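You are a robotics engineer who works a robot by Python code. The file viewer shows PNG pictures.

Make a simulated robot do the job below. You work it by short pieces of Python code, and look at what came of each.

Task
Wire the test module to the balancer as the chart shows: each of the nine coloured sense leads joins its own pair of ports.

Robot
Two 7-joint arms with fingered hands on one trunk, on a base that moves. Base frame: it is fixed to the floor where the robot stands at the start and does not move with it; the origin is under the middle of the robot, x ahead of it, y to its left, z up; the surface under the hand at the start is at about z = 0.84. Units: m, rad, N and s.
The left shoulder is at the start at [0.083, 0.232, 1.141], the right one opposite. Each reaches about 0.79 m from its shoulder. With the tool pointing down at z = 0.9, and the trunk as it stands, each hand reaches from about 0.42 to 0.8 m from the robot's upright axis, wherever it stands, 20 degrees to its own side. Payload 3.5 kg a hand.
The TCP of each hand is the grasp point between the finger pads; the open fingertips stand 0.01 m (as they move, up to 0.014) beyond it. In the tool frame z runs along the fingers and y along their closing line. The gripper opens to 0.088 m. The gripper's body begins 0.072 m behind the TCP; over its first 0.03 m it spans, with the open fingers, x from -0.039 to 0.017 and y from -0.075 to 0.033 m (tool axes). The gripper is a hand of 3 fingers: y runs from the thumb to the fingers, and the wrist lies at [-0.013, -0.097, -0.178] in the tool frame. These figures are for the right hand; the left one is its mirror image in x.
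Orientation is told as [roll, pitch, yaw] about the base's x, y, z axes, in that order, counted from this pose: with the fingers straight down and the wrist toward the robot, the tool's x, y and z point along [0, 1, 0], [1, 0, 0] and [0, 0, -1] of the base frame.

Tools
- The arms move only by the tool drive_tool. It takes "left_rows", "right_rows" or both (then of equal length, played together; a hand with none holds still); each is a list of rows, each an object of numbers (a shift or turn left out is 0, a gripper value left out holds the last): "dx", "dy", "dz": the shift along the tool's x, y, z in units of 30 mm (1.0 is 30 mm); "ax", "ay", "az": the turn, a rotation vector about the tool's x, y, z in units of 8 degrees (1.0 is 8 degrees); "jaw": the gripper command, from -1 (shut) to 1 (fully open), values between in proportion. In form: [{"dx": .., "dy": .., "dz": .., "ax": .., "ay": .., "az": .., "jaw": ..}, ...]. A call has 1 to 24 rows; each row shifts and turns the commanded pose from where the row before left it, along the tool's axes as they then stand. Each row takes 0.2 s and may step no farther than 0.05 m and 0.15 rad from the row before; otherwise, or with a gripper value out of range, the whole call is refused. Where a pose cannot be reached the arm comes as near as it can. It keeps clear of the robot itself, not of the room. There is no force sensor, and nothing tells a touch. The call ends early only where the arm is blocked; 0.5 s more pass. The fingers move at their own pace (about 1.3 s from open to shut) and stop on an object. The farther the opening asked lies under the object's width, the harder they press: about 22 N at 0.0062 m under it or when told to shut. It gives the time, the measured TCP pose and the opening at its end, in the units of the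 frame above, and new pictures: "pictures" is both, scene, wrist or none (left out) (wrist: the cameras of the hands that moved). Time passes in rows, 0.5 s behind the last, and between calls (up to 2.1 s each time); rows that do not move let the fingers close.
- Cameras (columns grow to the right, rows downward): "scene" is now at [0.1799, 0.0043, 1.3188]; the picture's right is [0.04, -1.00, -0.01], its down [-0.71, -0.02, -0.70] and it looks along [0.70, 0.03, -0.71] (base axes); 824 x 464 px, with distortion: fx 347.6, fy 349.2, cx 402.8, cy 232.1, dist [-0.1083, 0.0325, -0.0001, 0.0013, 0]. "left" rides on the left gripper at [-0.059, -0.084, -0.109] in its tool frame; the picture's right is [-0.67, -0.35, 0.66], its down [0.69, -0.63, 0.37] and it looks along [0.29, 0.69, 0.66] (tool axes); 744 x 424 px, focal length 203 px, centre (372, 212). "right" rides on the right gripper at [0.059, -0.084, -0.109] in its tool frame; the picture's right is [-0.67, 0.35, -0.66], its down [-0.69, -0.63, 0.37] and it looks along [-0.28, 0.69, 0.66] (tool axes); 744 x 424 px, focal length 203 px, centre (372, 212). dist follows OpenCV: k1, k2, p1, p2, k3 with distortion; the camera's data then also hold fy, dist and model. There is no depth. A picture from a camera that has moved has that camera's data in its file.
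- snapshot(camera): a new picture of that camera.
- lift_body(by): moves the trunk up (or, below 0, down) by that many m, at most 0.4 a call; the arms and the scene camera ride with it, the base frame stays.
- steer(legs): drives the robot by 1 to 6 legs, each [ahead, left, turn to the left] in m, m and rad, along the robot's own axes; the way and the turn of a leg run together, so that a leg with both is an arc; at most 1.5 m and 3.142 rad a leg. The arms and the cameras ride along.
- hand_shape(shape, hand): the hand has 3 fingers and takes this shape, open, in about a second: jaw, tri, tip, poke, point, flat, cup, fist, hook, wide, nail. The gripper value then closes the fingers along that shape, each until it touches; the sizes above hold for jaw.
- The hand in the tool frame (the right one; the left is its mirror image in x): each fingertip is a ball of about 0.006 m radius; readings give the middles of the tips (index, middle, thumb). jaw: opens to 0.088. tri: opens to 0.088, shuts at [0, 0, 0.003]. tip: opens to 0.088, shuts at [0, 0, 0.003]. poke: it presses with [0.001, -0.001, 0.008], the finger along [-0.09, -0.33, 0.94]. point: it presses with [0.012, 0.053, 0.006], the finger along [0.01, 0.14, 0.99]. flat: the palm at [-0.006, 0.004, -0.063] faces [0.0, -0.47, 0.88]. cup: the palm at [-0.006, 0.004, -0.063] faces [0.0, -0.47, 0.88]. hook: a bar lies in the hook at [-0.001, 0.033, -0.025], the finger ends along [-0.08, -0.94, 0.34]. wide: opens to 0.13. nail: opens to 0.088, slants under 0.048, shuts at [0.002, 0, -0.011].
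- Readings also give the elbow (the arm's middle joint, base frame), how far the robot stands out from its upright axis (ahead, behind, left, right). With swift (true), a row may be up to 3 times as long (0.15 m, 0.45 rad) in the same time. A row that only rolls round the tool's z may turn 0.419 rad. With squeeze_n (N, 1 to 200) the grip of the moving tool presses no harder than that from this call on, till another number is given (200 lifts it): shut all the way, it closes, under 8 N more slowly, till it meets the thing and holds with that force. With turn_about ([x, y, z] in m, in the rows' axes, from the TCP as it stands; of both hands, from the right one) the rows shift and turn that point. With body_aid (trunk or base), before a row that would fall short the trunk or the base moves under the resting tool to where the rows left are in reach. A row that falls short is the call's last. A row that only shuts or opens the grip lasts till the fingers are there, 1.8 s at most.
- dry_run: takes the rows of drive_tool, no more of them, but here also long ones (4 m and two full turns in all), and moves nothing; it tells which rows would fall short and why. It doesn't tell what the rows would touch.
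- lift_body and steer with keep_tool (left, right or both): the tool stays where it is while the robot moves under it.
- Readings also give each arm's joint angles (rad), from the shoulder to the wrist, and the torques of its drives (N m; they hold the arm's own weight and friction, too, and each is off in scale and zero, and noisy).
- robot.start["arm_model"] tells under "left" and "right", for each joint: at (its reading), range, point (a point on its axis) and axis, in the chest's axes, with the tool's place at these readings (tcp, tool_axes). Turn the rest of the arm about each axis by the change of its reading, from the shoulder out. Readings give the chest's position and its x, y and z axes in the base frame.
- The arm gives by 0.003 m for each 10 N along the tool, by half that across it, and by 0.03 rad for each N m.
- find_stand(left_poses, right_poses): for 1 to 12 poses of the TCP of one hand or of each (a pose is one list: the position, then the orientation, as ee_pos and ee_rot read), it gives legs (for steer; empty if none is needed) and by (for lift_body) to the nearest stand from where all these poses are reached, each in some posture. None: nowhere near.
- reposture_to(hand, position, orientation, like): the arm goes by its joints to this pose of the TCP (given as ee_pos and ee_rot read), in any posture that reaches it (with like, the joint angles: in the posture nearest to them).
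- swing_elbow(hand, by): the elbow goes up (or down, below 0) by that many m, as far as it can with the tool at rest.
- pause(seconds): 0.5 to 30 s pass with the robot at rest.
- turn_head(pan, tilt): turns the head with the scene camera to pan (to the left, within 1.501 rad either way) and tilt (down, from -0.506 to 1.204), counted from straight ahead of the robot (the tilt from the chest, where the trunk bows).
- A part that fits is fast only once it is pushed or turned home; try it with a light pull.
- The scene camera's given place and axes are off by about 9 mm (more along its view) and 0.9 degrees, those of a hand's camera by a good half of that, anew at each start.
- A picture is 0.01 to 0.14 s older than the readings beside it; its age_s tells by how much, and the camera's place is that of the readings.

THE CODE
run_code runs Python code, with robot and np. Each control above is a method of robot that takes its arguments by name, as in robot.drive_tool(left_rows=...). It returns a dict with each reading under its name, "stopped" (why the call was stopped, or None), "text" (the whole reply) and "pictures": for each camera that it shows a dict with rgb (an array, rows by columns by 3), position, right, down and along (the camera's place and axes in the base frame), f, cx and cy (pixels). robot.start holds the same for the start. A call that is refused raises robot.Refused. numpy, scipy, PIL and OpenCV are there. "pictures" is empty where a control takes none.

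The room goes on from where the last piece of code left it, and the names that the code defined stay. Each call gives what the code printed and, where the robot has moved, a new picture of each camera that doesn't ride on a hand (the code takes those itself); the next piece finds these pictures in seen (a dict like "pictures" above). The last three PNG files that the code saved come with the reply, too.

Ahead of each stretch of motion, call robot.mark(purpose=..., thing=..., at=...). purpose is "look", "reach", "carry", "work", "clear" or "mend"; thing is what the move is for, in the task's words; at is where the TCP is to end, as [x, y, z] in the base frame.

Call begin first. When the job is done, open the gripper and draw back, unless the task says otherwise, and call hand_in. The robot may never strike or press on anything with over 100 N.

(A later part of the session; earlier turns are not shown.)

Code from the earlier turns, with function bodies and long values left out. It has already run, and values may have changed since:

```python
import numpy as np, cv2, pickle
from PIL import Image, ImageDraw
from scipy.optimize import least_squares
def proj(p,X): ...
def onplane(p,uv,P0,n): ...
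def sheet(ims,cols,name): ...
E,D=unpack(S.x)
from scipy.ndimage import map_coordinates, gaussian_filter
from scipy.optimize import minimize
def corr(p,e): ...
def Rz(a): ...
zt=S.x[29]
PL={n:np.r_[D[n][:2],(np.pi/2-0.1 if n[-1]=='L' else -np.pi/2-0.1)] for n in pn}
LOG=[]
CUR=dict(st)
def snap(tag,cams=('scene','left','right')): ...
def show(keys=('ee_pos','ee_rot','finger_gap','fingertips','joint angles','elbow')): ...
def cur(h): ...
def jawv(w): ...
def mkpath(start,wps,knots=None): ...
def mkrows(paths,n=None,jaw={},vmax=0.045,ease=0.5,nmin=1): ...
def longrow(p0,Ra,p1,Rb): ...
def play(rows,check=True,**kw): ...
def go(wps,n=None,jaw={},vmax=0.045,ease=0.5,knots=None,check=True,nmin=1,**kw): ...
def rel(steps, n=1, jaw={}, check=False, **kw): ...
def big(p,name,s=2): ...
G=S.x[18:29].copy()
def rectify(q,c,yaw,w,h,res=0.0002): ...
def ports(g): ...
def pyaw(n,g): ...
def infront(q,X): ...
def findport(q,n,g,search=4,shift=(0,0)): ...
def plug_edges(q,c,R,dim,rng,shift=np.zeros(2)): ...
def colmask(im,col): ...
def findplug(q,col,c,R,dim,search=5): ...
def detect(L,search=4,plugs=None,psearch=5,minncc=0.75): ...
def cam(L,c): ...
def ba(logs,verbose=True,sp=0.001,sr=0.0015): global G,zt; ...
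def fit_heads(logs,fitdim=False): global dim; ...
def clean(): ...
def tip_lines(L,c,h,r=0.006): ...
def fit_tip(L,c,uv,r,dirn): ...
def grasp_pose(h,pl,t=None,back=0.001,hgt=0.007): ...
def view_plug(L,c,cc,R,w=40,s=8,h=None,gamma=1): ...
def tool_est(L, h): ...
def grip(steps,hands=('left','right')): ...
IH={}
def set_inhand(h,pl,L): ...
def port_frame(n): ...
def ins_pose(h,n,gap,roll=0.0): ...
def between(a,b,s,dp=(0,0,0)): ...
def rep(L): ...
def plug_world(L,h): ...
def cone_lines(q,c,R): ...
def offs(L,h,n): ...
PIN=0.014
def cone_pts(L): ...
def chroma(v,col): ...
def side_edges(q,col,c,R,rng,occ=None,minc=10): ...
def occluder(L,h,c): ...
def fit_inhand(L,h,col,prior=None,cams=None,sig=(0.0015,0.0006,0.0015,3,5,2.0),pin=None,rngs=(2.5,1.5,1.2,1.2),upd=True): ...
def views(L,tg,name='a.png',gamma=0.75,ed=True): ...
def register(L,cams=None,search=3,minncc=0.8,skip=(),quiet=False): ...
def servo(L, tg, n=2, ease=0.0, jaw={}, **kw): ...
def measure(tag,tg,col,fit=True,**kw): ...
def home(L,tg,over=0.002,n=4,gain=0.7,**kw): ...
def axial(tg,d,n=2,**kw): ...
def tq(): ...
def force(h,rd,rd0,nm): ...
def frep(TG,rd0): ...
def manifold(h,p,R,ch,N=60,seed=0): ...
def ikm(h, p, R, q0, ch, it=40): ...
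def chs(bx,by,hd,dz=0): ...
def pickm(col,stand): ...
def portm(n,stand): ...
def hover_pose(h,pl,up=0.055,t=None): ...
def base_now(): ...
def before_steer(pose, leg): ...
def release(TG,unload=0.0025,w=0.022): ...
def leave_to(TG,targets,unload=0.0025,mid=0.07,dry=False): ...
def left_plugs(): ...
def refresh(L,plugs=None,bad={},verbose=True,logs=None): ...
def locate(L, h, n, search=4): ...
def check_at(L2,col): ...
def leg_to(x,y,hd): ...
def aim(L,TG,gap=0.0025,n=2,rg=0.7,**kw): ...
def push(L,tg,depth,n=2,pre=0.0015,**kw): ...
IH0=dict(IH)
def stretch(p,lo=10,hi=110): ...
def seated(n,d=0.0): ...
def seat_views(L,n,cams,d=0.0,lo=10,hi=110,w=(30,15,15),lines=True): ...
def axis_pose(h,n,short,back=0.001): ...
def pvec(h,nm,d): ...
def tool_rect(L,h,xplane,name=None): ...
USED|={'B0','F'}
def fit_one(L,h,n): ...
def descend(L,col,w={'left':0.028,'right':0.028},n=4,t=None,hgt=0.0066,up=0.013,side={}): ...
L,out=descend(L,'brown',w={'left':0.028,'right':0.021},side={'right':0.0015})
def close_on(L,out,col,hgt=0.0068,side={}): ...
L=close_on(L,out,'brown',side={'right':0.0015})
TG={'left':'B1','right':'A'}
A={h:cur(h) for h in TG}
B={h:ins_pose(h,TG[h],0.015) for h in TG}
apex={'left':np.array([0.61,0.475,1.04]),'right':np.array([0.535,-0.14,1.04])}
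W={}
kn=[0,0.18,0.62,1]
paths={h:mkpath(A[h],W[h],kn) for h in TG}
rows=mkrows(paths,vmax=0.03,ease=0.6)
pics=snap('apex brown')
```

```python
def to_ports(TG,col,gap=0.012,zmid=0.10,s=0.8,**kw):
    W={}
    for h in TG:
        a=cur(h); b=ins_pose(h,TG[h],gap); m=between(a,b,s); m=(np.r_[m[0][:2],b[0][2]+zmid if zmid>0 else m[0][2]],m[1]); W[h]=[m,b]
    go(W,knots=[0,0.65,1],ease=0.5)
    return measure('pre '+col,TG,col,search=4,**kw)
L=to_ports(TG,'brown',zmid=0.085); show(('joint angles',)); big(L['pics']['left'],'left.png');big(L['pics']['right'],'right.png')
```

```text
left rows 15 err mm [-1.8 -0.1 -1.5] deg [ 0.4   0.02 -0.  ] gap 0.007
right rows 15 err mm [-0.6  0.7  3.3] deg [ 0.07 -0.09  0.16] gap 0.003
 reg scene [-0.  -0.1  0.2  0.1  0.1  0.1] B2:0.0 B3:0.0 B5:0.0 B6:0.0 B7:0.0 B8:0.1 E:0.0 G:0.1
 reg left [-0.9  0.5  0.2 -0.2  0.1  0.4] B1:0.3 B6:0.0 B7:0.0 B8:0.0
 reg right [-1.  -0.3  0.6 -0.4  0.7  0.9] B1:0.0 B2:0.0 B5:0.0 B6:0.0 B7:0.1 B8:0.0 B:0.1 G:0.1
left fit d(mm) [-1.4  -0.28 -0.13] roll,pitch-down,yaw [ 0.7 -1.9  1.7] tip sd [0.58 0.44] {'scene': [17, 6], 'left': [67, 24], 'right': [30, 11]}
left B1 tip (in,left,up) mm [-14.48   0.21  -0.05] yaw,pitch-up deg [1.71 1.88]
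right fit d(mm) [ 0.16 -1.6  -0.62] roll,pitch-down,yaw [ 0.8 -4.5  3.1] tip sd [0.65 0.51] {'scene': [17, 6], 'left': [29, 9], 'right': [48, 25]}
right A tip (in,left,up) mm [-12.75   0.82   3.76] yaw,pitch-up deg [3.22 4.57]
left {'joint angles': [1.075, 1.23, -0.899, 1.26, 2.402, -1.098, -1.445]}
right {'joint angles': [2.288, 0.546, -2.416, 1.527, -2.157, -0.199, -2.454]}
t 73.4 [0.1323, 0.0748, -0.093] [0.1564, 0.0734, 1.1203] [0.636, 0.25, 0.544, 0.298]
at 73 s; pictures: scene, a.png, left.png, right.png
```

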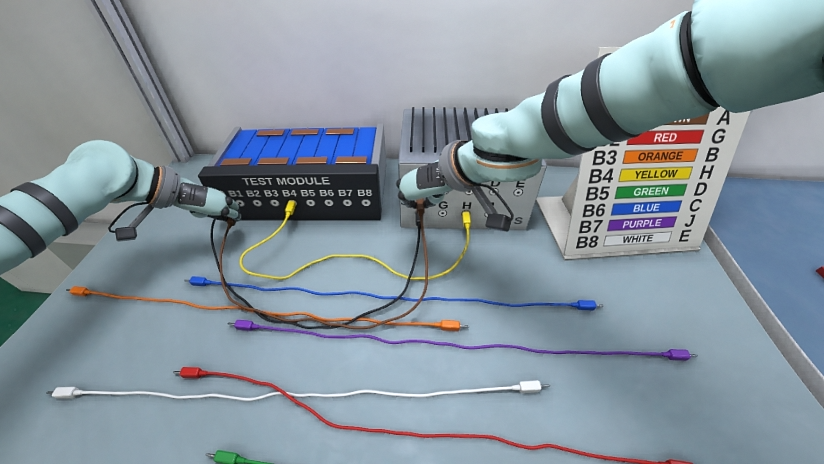

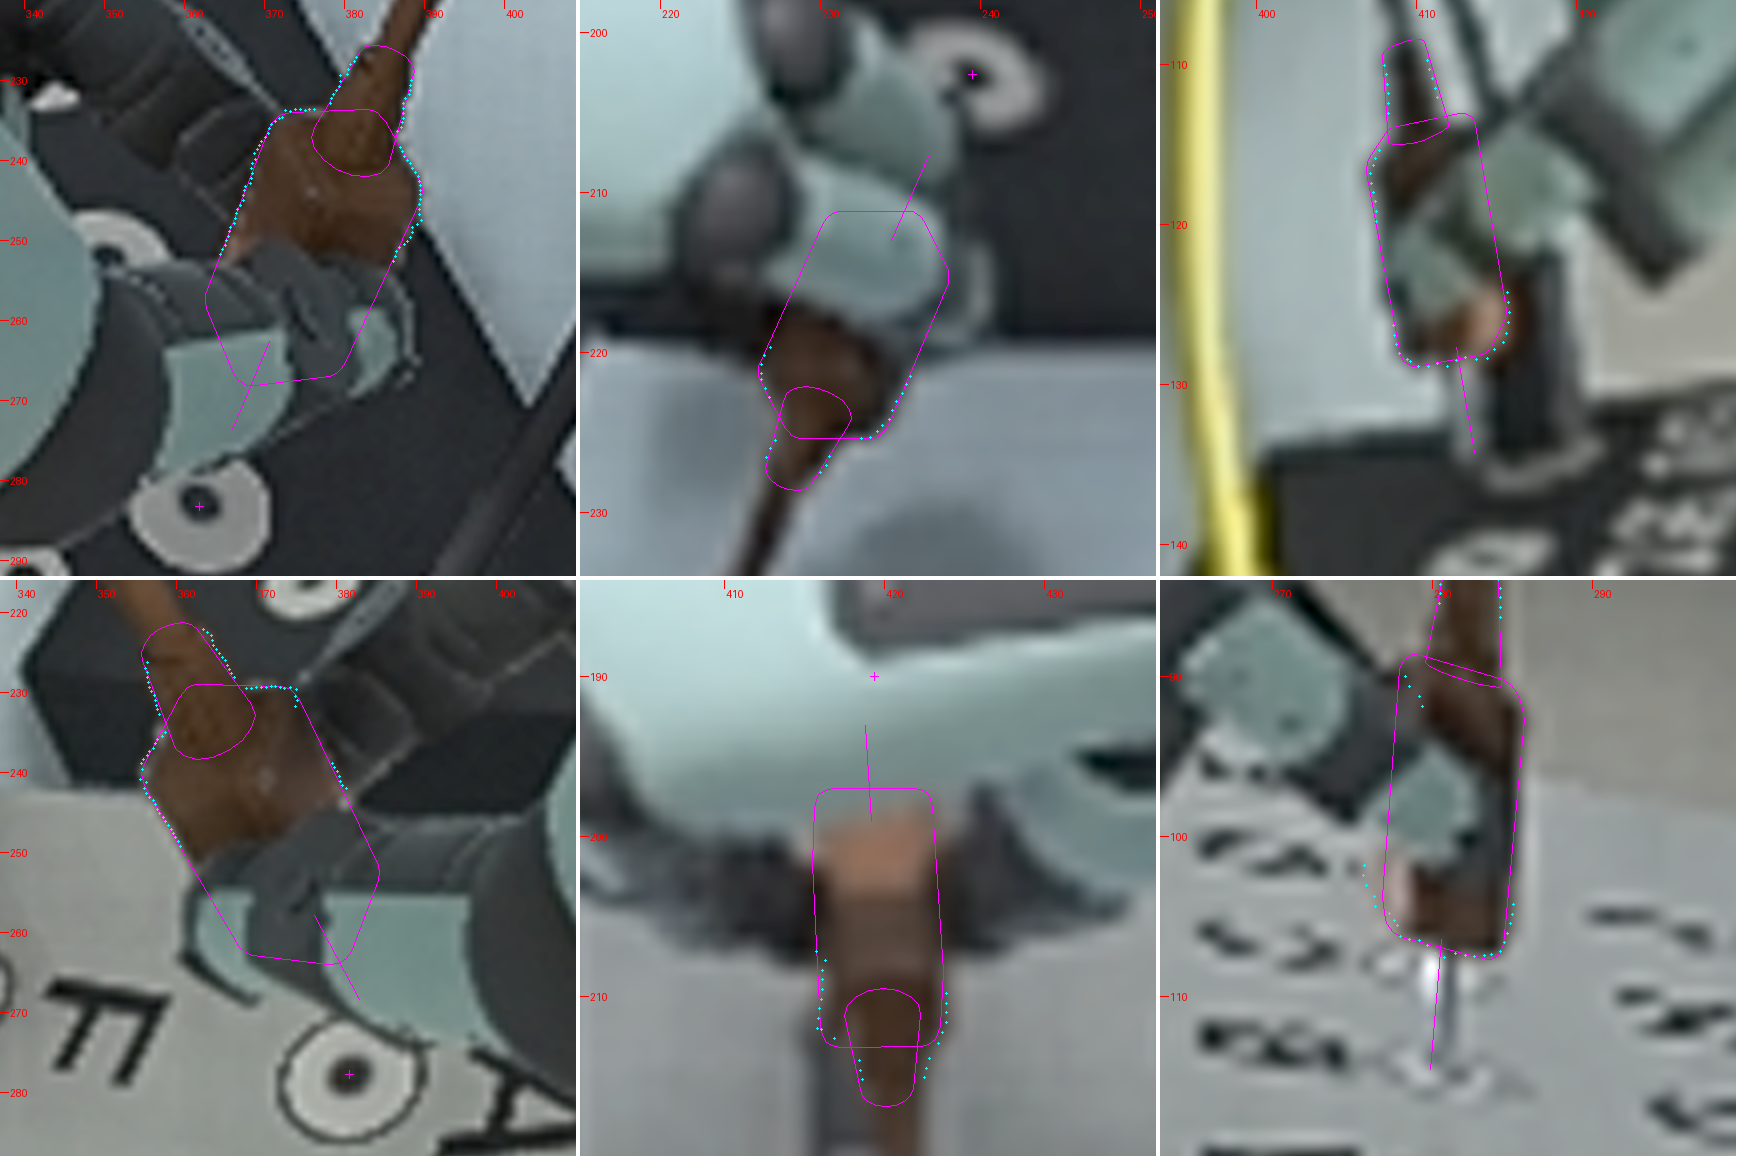

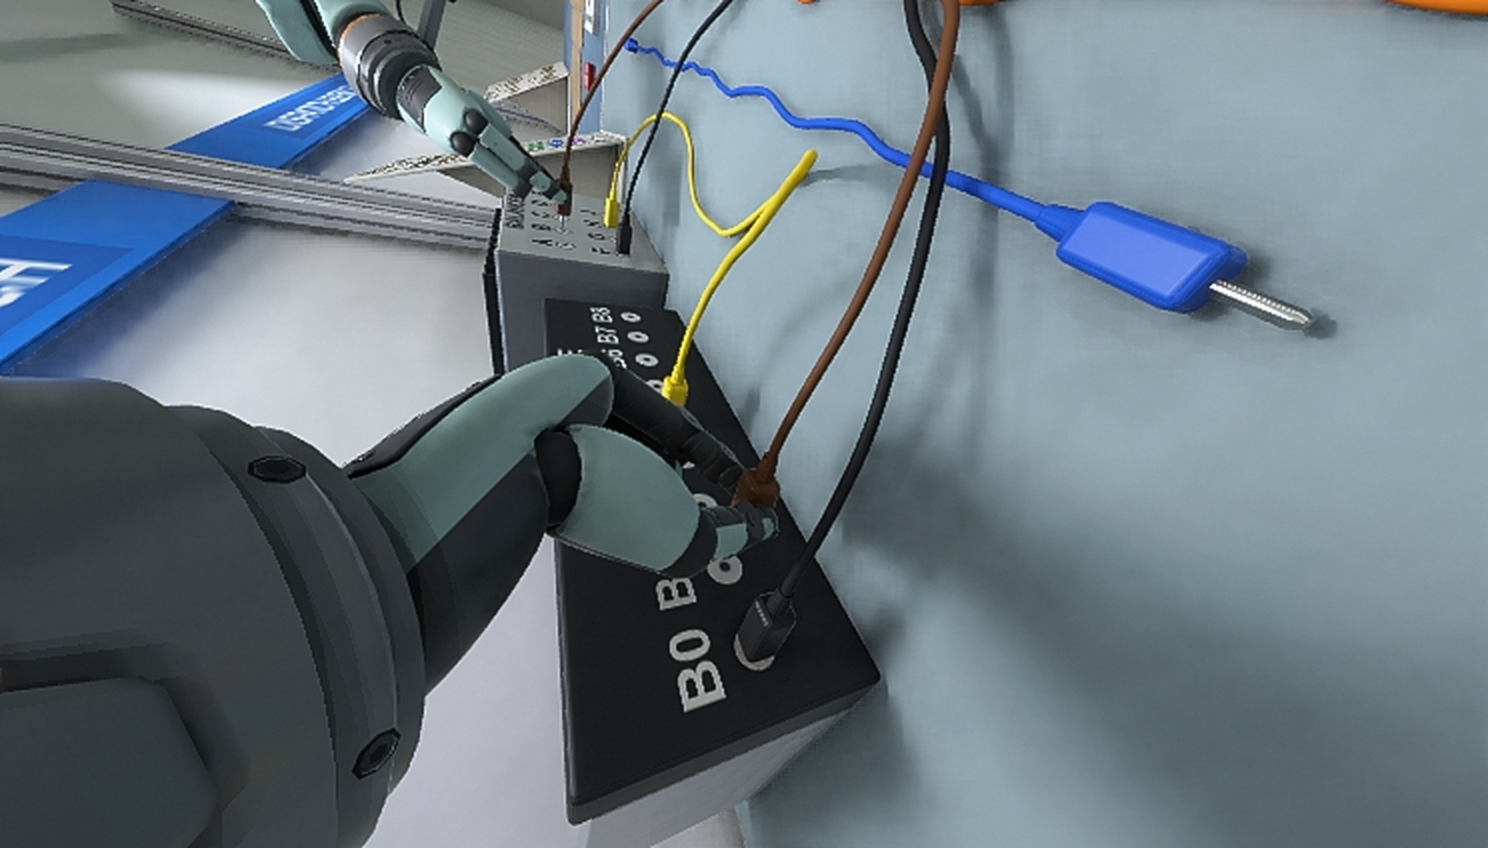

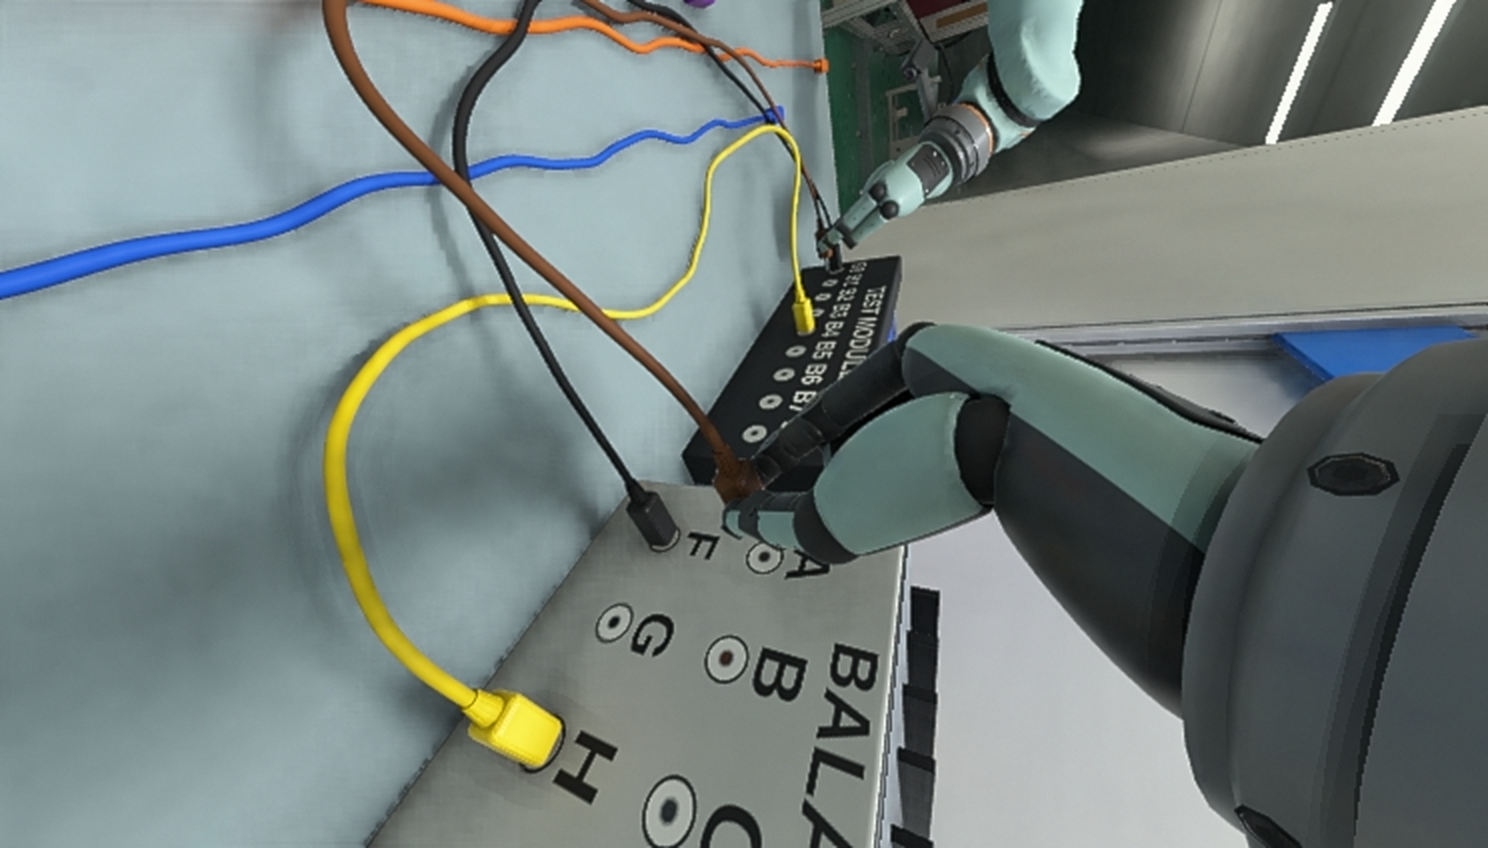

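```python
lib9=r'''
def label_geom(n):
    c,Rn=port_frame(n)
    return (c+[0,0,0.0235],0.0155,0.0105,Rn) if len(n)==2 else (c+[0,0,0.0195],0.0115,0.0105,Rn)
def label_tex(q,n,res=0.00025):
    c,w,h,Rn=label_geom(n); a=np.arange(-w-0.002,w+0.002,res); b=np.arange(h+0.002,-h-0.002,-res); A_,B_=np.meshgrid(a,b)
    X=(c-A_[...,None]*Rn[:,1]+B_[...,None]*np.array([0,0,1.])).reshape(-1,3)
    if not infront(q,c): return None
    uv=proj(q,X); Hh,Ww=q['rgb'].shape[:2]
    if uv.min()<0 or uv[:,0].max()>Ww-1 or uv[:,1].max()>Hh-1: return None
    J=np.c_[proj(q,c+0.001*Rn[:,1])[0]-proj(q,c)[0],proj(q,c+[0,0,0.001])[0]-proj(q,c)[0]]
    return map_coordinates(q['rgb'].astype(np.float32).mean(2),[uv[:,1],uv[:,0]],order=3).reshape(A_.shape),np.linalg.svd(J)[1].min()
def findlabel(q,n,tex,search=3):
    c,w,h,Rn=label_geom(n); res=0.00025
    if not infront(q,c): return None
    cor=proj(q,[c+sa*w*Rn[:,1]+[0,0,sb*h] for sa in(-1,1) for sb in(-1,1)]); Hh,Ww=q['rgb'].shape[:2]
    if cor.min()<0 or cor[:,0].max()>Ww-1 or cor[:,1].max()>Hh-1: return None
    lo=np.floor(cor.min(0)-2).astype(int);hi=np.ceil(cor.max(0)+2).astype(int); ss=4 if (hi-lo).max()<30 else 2 if (hi-lo).max()<60 else 1
    xs=lo[0]+(np.arange((hi[0]-lo[0])*ss)+0.5)/ss-0.5; ys=lo[1]+(np.arange((hi[1]-lo[1])*ss)+0.5)/ss-0.5
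    XX,YY=np.meshgrid(xs,ys); X=onplane(q,np.c_[XX.ravel(),YY.ravel()],c,Rn[:,0])-c; a=-(X@Rn[:,1]);b=X[:,2]
    T=map_coordinates(tex,[(h+0.002-b)/res,(a+w+0.002)/res],order=1,mode='nearest').reshape(XX.shape); T=gaussian_filter(T,0.5*ss)
    k=((abs(a)<w)&(abs(b)<h)).reshape(XX.shape); pts=np.c_[XX[k],YY[k]]; tv=T[k]
    if len(pts)>1200: j=np.random.RandomState(0).choice(len(pts),1200,replace=False); pts=pts[j]; tv=tv[j]
    tv=tv-tv.mean(); tv/=np.linalg.norm(tv)+1e-9; gr=q['rgb'].astype(np.float32).mean(2)
    def ncc(d):
        v=map_coordinates(gr,[pts[:,1]+d[1],pts[:,0]+d[0]],order=1,mode='nearest'); v=v-v.mean()
        return -(v@tv)/(np.linalg.norm(v)+1e-6)
    gs=np.arange(-search,search+0.01,0.75); best=min((ncc((a,b)),a,b) for a in gs for b in gs)
    if best[0]>-0.5: return None
    o=minimize(ncc,best[1:],method='Nelder-Mead',options=dict(xatol=0.02,fatol=1e-5,initial_simplex=np.array(best[1:])+np.array([[0,0],[.4,0],[0,.4]])))
    return proj(q,c)[0]+o.x,-o.fun,o.x
def register(L,cams=None,search=3,minncc=0.8,skip=(),quiet=False):
    L.setdefault('e',{});L.setdefault('po',{});L.setdefault('pl',{});L.setdefault('lb',{});D=ports(G)
    for c in cams or L['pics']:
        L['e'][c]=np.zeros(6); keepn=None
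        for it in range(2):
            q=cam(L,c); po={};lb={}; sr_=search if it==0 else 0.75
            for n in D:
                if not(n in USED or n in skip):
                    f=findport(q,n,G,sr_)
                    if f and f[1]>(minncc if it==0 else 0.72): po[n]=f
                if n in TEX:
                    f=findlabel(q,n,TEX[n],sr_)
                    if f and f[1]>(0.82 if it==0 else 0.76): lb[n]=f
            L['po'][c]=po;L['lb'][c]=lb;L['pl'].setdefault(c,{})
            if not po and not lb: break
            q0=corr(raw(L,c),E[c]); X=np.array([D[n] for n in po]+[label_geom(n)[0] for n in lb]);fs=list(po.values())+list(lb.values())
            U=np.array([f[0] for f in fs]); w=np.array([0.12 if f[1]>0.88 else 0.25 for f in fs]); w[len(po):]*=1.4
            sp=0.0008;sr=0.001
            def res(e):
                d=((proj(corr(q0,e),X)-U)/w[:,None]).ravel(); return np.r_[np.sign(d)*2*np.sqrt(np.log1p(d*d/4)),e[:3]/sp,e[3:]/sr]
            o=least_squares(lambda e:np.r_[((proj(corr(q0,e),X)-U)/w[:,None]).ravel(),e[:3]/sp,e[3:]/sr],L['e'][c],x_scale=0.001,loss='soft_l1',f_scale=2)
            o=least_squares(res,o.x,x_scale=0.001); L['e'][c]=o.x
        if not quiet: 
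            q=cam(L,c); print(' reg',c,np.round(L['e'][c]*1000,1),' '.join('%s:%.1f'%(n,np.linalg.norm(proj(q,D[n])[0]-f[0])) for n,f in L['po'][c].items()),'|',' '.join('%s:%.1f'%(n,np.linalg.norm(proj(q,label_geom(n)[0])[0]-f[0])) for n,f in L['lb'][c].items()))
'''
open('lib9.py','w').write(lib9); exec(lib9)
TEX={}; qs=cam(LOG[1],'scene'); ims=[]
for n in ports(G):
    cand=[]
    for l in LOG:
        for c in l.get('po',{}):
            if n in l['po'][c] and l['po'][c][n][1]>0.88:
                q=cam(l,c); d=l['po'][c][n][0]-proj(q,ports(G)[n])[0]; q=dict(q); q['cx']+=d[0]; q['cy']+=d[1]
                t_=label_tex(q,n)
                if t_: cand.append((t_[1],t_[0],l['tag'],c))
    cand.sort(key=lambda a:-a[0])
    for r_,tx,tg,c in cand:
        f=findlabel(qs,n,tx,0.75)
        if f and f[1]>0.92: TEX[n]=tx; print(n,tg,c,round(r_,2),round(f[1],2),f[2].round(2)); ims.append(Image.fromarray(np.clip(tx,0,255).astype(np.uint8)).convert('RGB')); break
sheet(ims,9,'b.png')
register(L,search=4)
for h in TG: fit_inhand(L,h,'brown',IH0[h]); offs(L,h,TG[h])
views(L,TG)
```

```text
B0 hover yellow left 1.11 0.96 [0.02 0.01]
B1 at black left 0.72 0.96 [0.06 0.04]
B2 at black left 0.78 0.96 [0.06 0.01]
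B3 pull yellow left 1.52 0.94 [0.15 0.18]
B4 stand1 scene 0.39 0.99 [-0.04 -0.01]
B5 ease black scene 0.4 0.94 [ 0.05 -0.03]
B6 ease black scene 0.41 0.94 [-0.02 -0.06]
B7 open black scene 0.42 0.92 [ 0.05 -0.22]
B8 pre black scene 0.42 0.93 [-0.01  0.06]
A near2 black right 1.27 0.98 [-0.04 -0.15]
B repush2 black right 1.98 0.97 [ 0.02 -0.05]
C hover yellow right 1.31 0.97 [0.05 0.03]
D home2 yellow right 2.05 0.97 [ 0.06 -0.04]
E at black right 0.87 0.96 [-0.    0.04]
F pre black right 1.09 0.96 [-0.09  0.01]
G pull black right 1.67 0.97 [-0.04  0.03]
H hover yellow right 1.03 0.98 [0.02 0.  ]
J pull yellow right 1.64 0.97 [0.   0.07]
 reg scene [ 0.  -0.1  0.2  0.1  0.   0.1] B1:0.1 B2:0.1 B3:0.0 B5:0.0 B6:0.0 B7:0.0 B8:0.0 E:0.0 G:0.1 | B1:0.1 B2:0.0 B3:0.1 B4:0.1 B5:0.0 B6:0.1 B7:0.0 B8:0.2 E:0.2 G:0.0 H:0.0
 reg left [-0.8  0.6 -0.1  0.1 -0.   0.5] B1:0.4 B6:0.1 B7:0.1 B8:0.0 E:2.1 | B0:0.1 B7:0.2 B8:0.3 A:0.3 B:0.2 C:0.4 D:0.0 F:0.1 G:0.1 J:0.1
 reg right [-1.  -0.3  0.7 -0.4  0.8  0.6] B1:0.1 B2:0.0 B5:0.1 B6:0.0 B7:0.1 B8:0.1 A:0.3 B:0.1 G:0.1 | B0:0.1 B1:0.2 B2:0.1 B3:0.1 B4:0.1 B5:0.1 B6:0.1 B7:0.2 B:0.2 F:0.1 G:0.1 H:0.1
left fit d(mm) [-1.26 -0.41 -0.23] roll,pitch-down,yaw [ 0.8 -2.   1.8] tip sd [0.58 0.44] {'scene': [17, 6], 'left': [67, 24], 'right': [30, 11]}
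left B1 tip (in,left,up) mm [-14.45   0.33  -0.02] yaw,pitch-up deg [1.78 1.95]
right fit d(mm) [-0.   -1.7  -0.49] roll,pitch-down,yaw [ 1.1 -4.5  3.3] tip sd [0.64 0.51] {'scene': [19, 6], 'left': [28, 7], 'right': [49, 25]}
right A tip (in,left,up) mm [-12.91   0.82   3.86] yaw,pitch-up deg [3.37 4.63]
at 73 s; pictures: b.png, a.png
```

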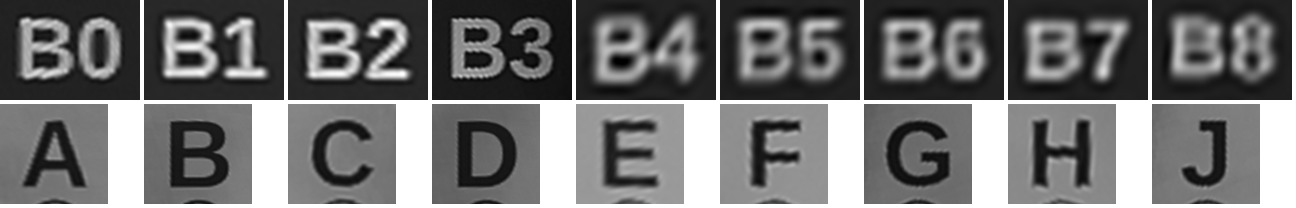

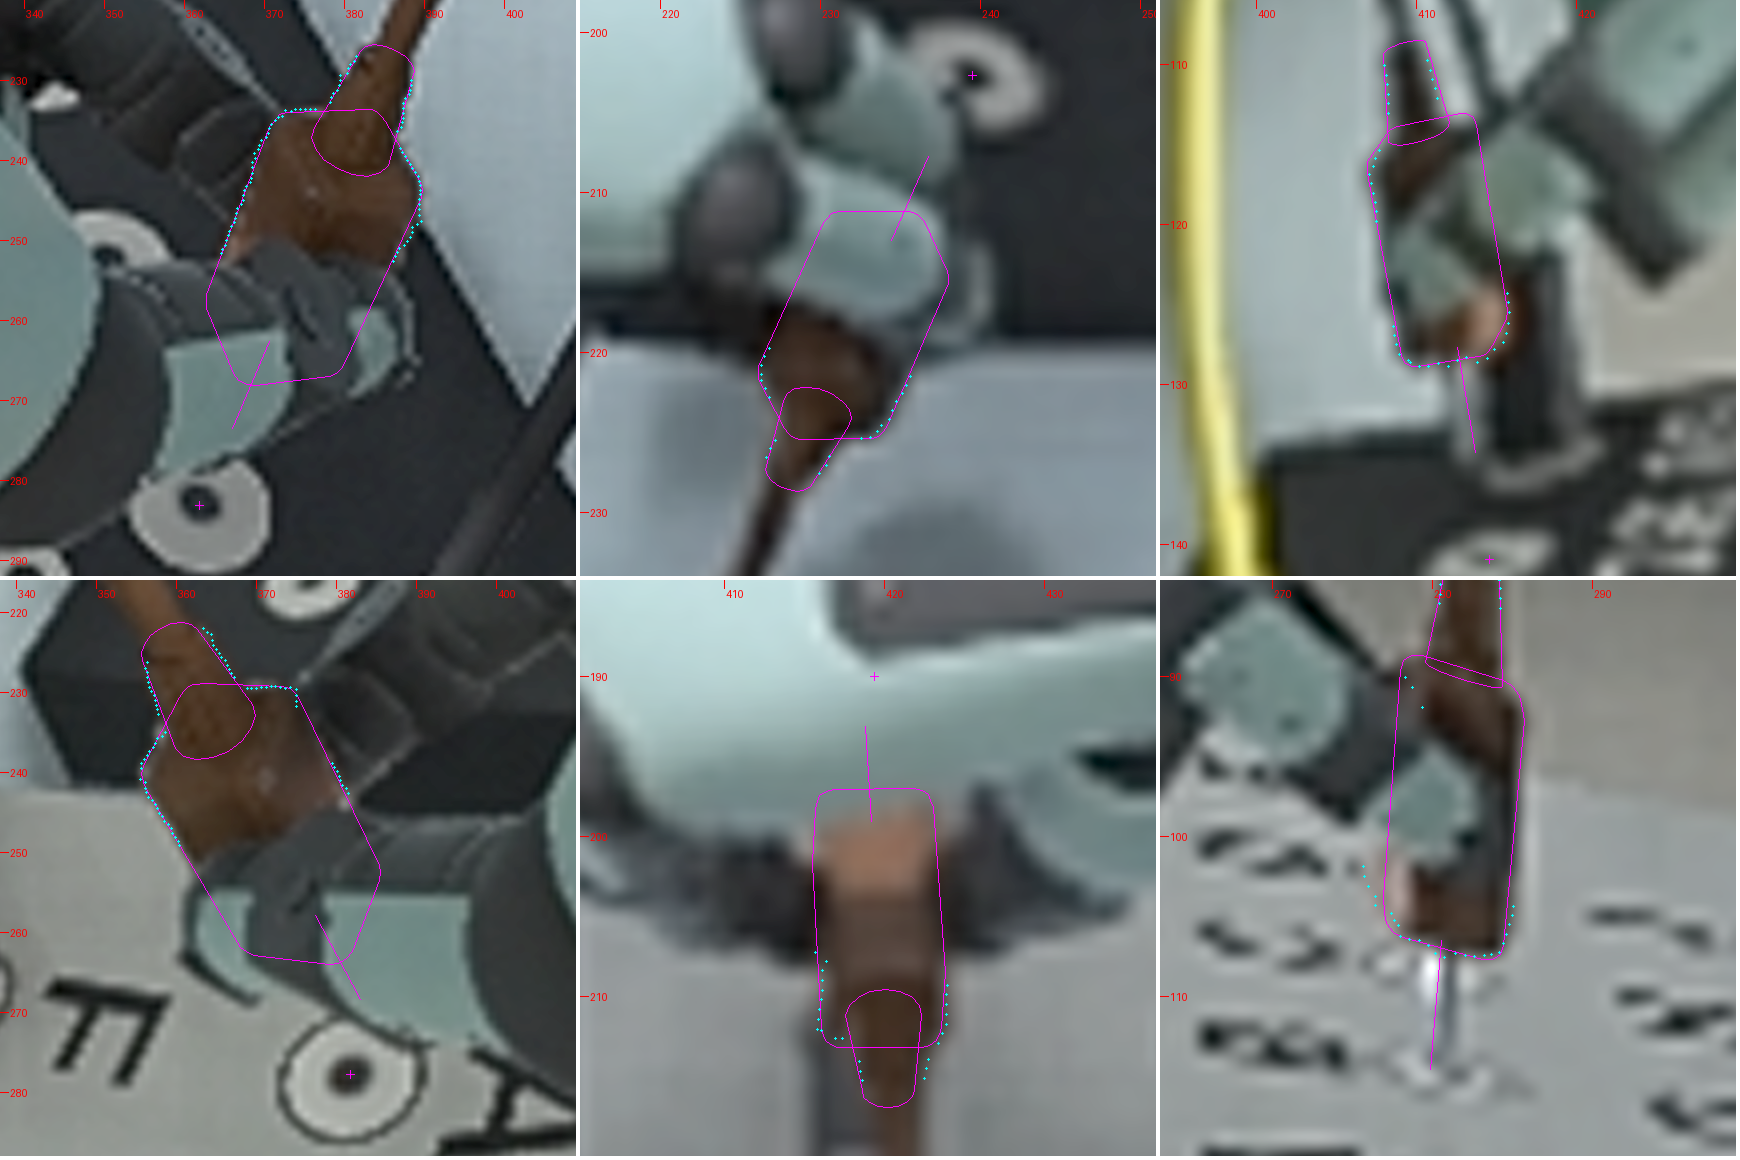

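```python
robot.mark(purpose='work',thing='plug the brown lead into B1 and A',at=[float(v) for v in ins_pose('left','B1',-PIN)[0]])
IH0=dict(IH)
aim(L,TG,gap=0.003,n=2,rg=0.8)
L=measure('near brown',TG,'brown',skip=('B1','A'))
```

```text
reg scene [-0.  -0.1  0.1  0.1 -0.   0.2] B2:0.0 B3:0.0 B5:0.0 B6:0.0 B7:0.0 B8:0.0 B:0.0 C:0.2 E:0.0 G:0.1 | B2:0.0 B3:0.1 B4:0.1 B5:0.0 B6:0.0 B7:0.0 B8:0.2 D:0.1 E:0.1 G:0.0 H:0.0
 reg left [-1.4 -0.3  1.2  0.2  0.3  1.2] B2:0.1 B6:0.0 B7:0.1 B8:0.0 D:2.7 | B0:0.3 B6:0.2 B7:0.2 B8:0.3 A:0.2 B:0.1 C:0.5 F:0.1 G:0.1 J:0.2
 reg right [-1.3  0.7 -0.  -0.8 -1.4 -0.9] B2:0.0 B5:0.0 B6:0.0 B7:0.1 B8:0.1 B:0.1 G:0.0 | B0:0.3 B1:0.0 B2:0.0 B3:0.1 B4:0.1 B5:0.1 B6:0.2 B7:0.2 B:0.1 F:0.1 G:0.1 H:0.1
left fit d(mm) [0.22 0.23 0.06] roll,pitch-down,yaw [-1.5 -0.3 -0.4] tip sd [0.62 0.48] {'scene': [15, 6], 'left': [49, 24], 'right': [37, 13]}
left B1 tip (in,left,up) mm [-1.43 -1.32  1.2 ] yaw,pitch-up deg [-0.14  0.94]
right fit d(mm) [-0.41 -0.12  0.18] roll,pitch-down,yaw [-1.7  0.5  0.3] tip sd [0.58 0.44] {'scene': [25, 4], 'left': [35, 18], 'right': [51, 24]}
right A tip (in,left,up) mm [-3.81  0.04  0.18] yaw,pitch-up deg [1.19 0.53]
at 74 s; pictures: scene, a.png
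```

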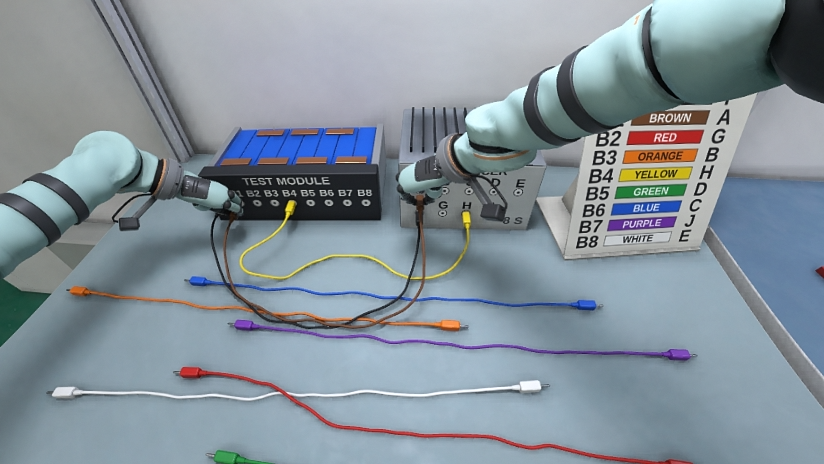

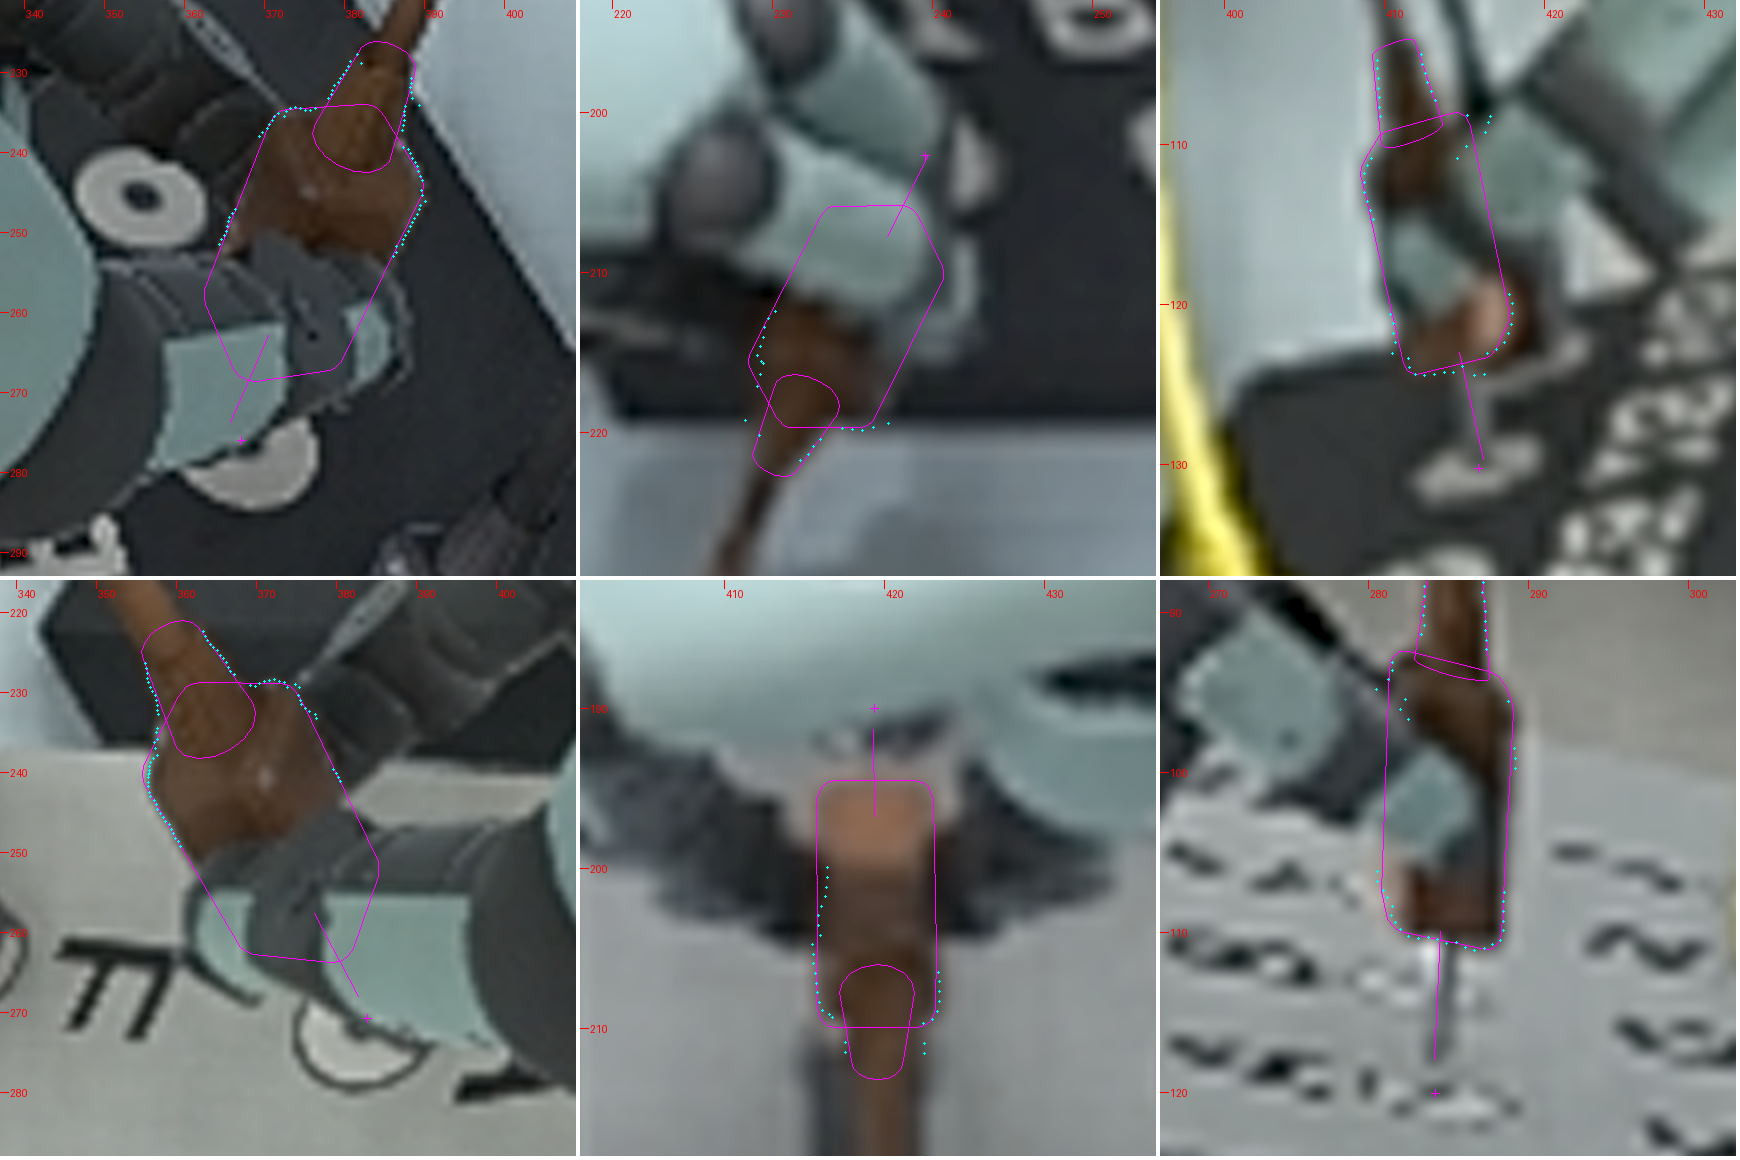

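```python
RD0=dict(CUR); IH0=dict(IH)
push(L,TG,0.005,n=3); frep(TG,RD0)
L=measure('in brown',TG,'brown',skip=('B1','A'),quiet=True)
```

```text
left F [ 1.9  0.5 -0.5] tcp [-26.3   1.5   4.2] gap 0.007
right F [ 3.4  1.  -0.1] tcp [-26.2   1.5   5.6] gap 0.003
left fit d(mm) [-0.3   0.02  0.12] roll,pitch-down,yaw [-2.1 -0.5  0.1] tip sd [0.71 0.6 ] {'scene': [12, 7], 'left': [52, 25], 'right': [28, 12]}
left B1 tip (in,left,up) mm [3.49 0.89 1.51] yaw,pitch-up deg [-0.06  1.44]
right fit d(mm) [-0.29 -0.04 -0.25] roll,pitch-down,yaw [-2.2  2.2 -1.6] tip sd [0.65 0.5 ] {'scene': [26, 2], 'left': [39, 10], 'right': [51, 23]}
right A tip (in,left,up) mm [ 3.99  0.06 -0.19] yaw,pitch-up deg [-0.4  -1.61]
at 76 s; pictures: scene, a.png
```

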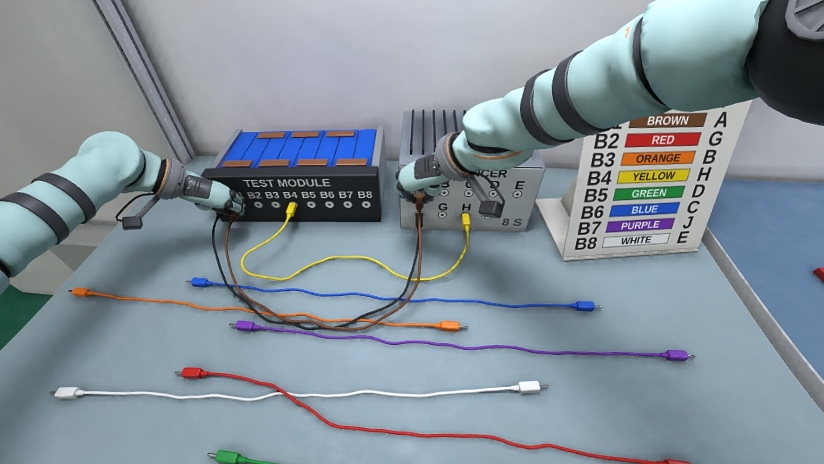

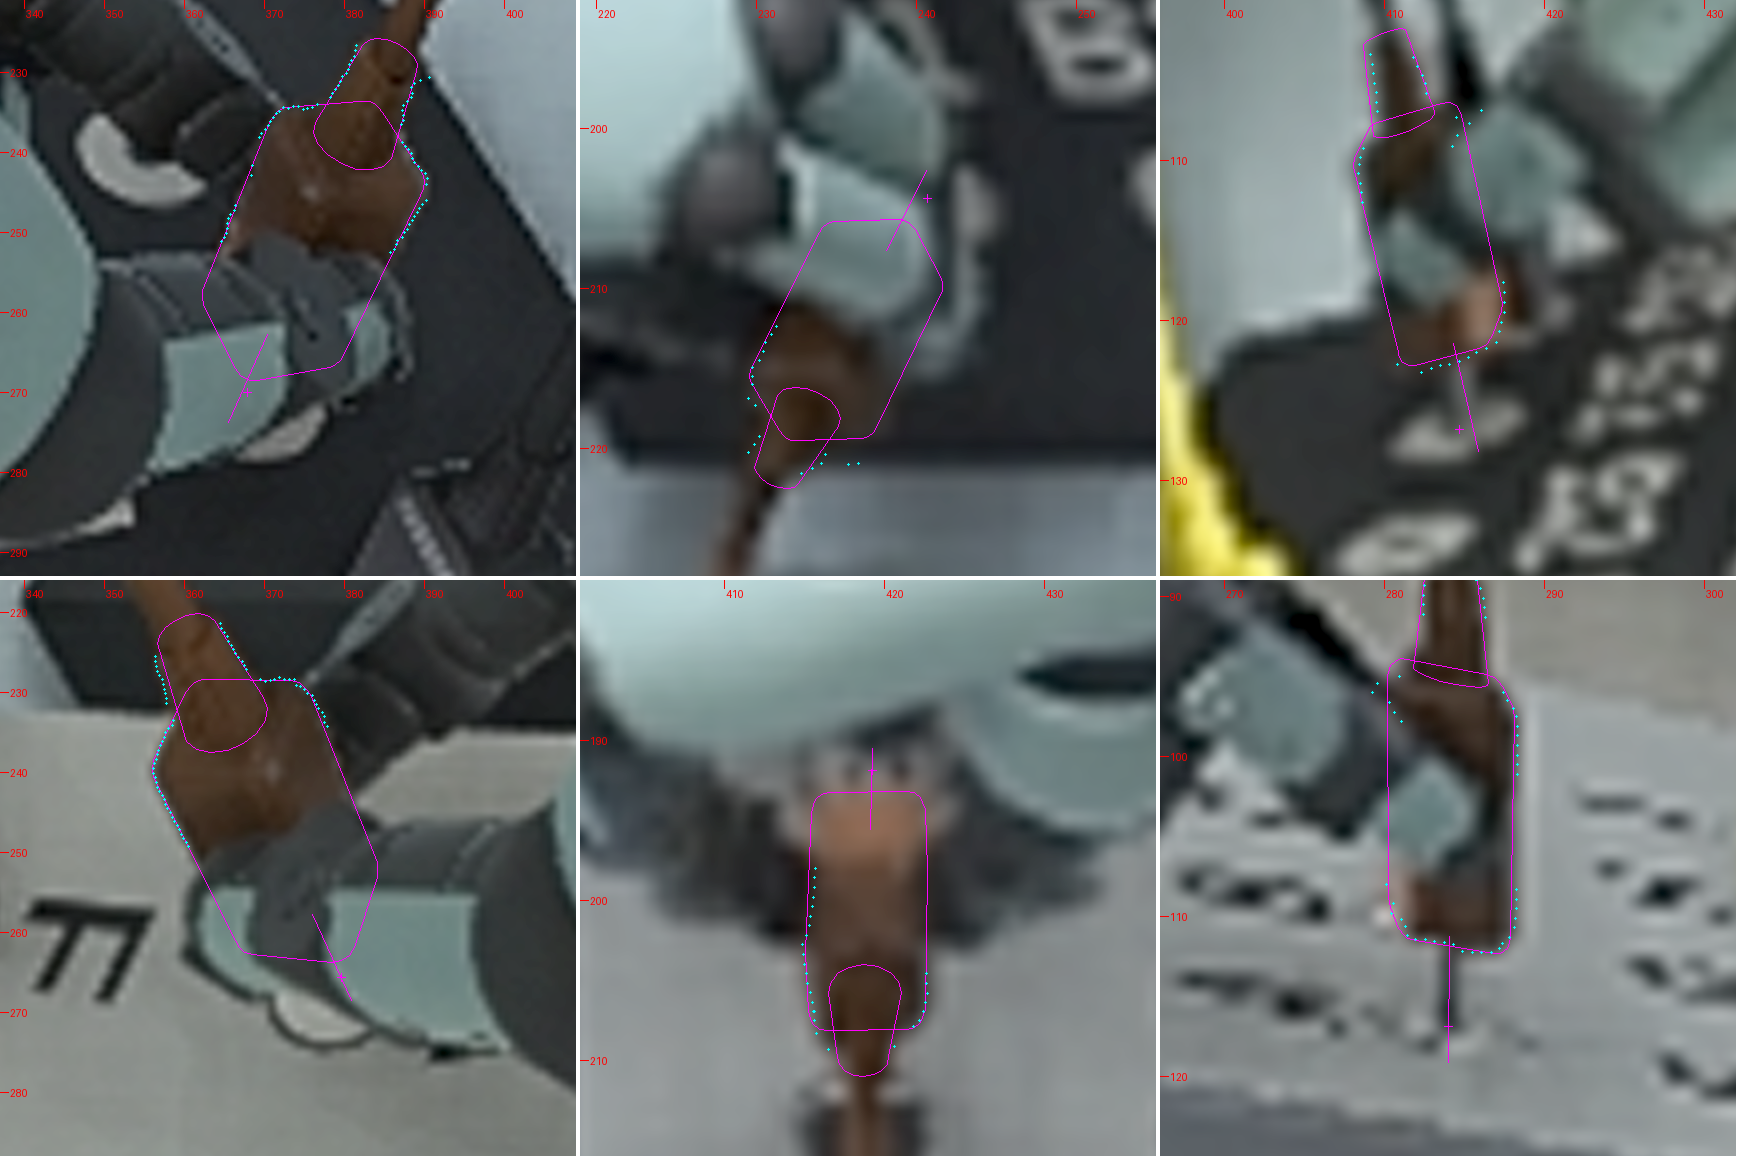

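```python
OUT={'left':1,'right':-1}
def tcp_in(h,nm): c,Rn=port_frame(nm); return Rn.T@(cur(h)[0]-c)
def press(L,TG,o1=0.003,o2=0.0065):
    ref={};rows={}
    for h,nm in TG.items():
        cc,Rp=plug_world(L,h); c,Rn=port_frame(nm); g=Rn.T@(cc-c); t0_=Rn.T@(tool_est(L,h)[0]-c)
        lat=np.array([0,0.0005*OUT[h]-g[1],0.0001-g[2]]); ref[h]=t0_+lat
        d=np.array([-0.0135+o1-g[0],0.0005*OUT[h],-0.0006])
        rows[h+'_rows']=[pvec(h,nm,d/4+lat*0.8)]+[pvec(h,nm,d/4) for i in range(3)]
    play(rows,False); frep(TG,RD0); rows={}; ok=True
    for h,nm in TG.items():
        e=ref[h]-tcp_in(h,nm); th=CUR[h+'_fingertips'][2][0]*OUT[h]; print('  ',h,'lat err',np.round(e[1:]*1000,1),'thumb',th)
        if th<-0.0045: ok=False
        d=np.array([o2,np.clip(0.6*e[1],-0.0015,0.0015)+0.0007*OUT[h],np.clip(0.6*e[2],-0.0015,0.0015)-0.0007]); rows[h+'_rows']=[pvec(h,nm,d/3) for i in range(3)]
    if ok: 
        play(rows,False); frep(TG,RD0); print('   lat err',{h:np.round((ref[h]-tcp_in(h,nm))[1:]*1000,1) for h,nm in TG.items()},'thumbs',[CUR[h+'_fingertips'][2][0]*OUT[h] for h in TG])
    return ok
press(L,TG)
L=measure('home brown',TG,'brown',skip=('B1','A'),quiet=True)
```

```text
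left F [ 7.7  0.7 -1.3] tcp [-14.8   0.5   3.9] gap 0.0074
right F [ 6.8 -1.6  0.2] tcp [-15.2   1.6   4.9] gap 0.0031
   left lat err [ 0.2 -0.3] thumb -0.003
   right lat err [-0.1 -0.7] thumb -0.0003
left F [11.9  2.7 -0.9] tcp [-11.8   1.8   4.1] gap 0.0079
right F [13.5 -3.6  0.8] tcp [-12.5   3.    4.8] gap 0.0036
   lat err {'left': array([-1.1, -0.5]), 'right': array([-1.5, -0.6])} thumbs [-0.003, -0.0003]
left fit d(mm) [-4.29 -0.25 -0.23] roll,pitch-down,yaw [-0.7  0.2  0.4] tip sd [0.78 0.72] {'scene': [6, 6], 'left': [50, 25], 'right': [24, 13]}
left B1 tip (in,left,up) mm [13.13  0.28  0.67] yaw,pitch-up deg [-0.05  0.72]
right fit d(mm) [-1.92  0.18 -0.27] roll,pitch-down,yaw [-0.6 -0.4 -1.9] tip sd [0.71 0.62] {'scene': [28, 2], 'left': [27, 17], 'right': [59, 27]}
right A tip (in,left,up) mm [14.01 -0.24  0.65] yaw,pitch-up deg [-0.43  1.  ]
at 78 s; pictures: scene, a.png
```

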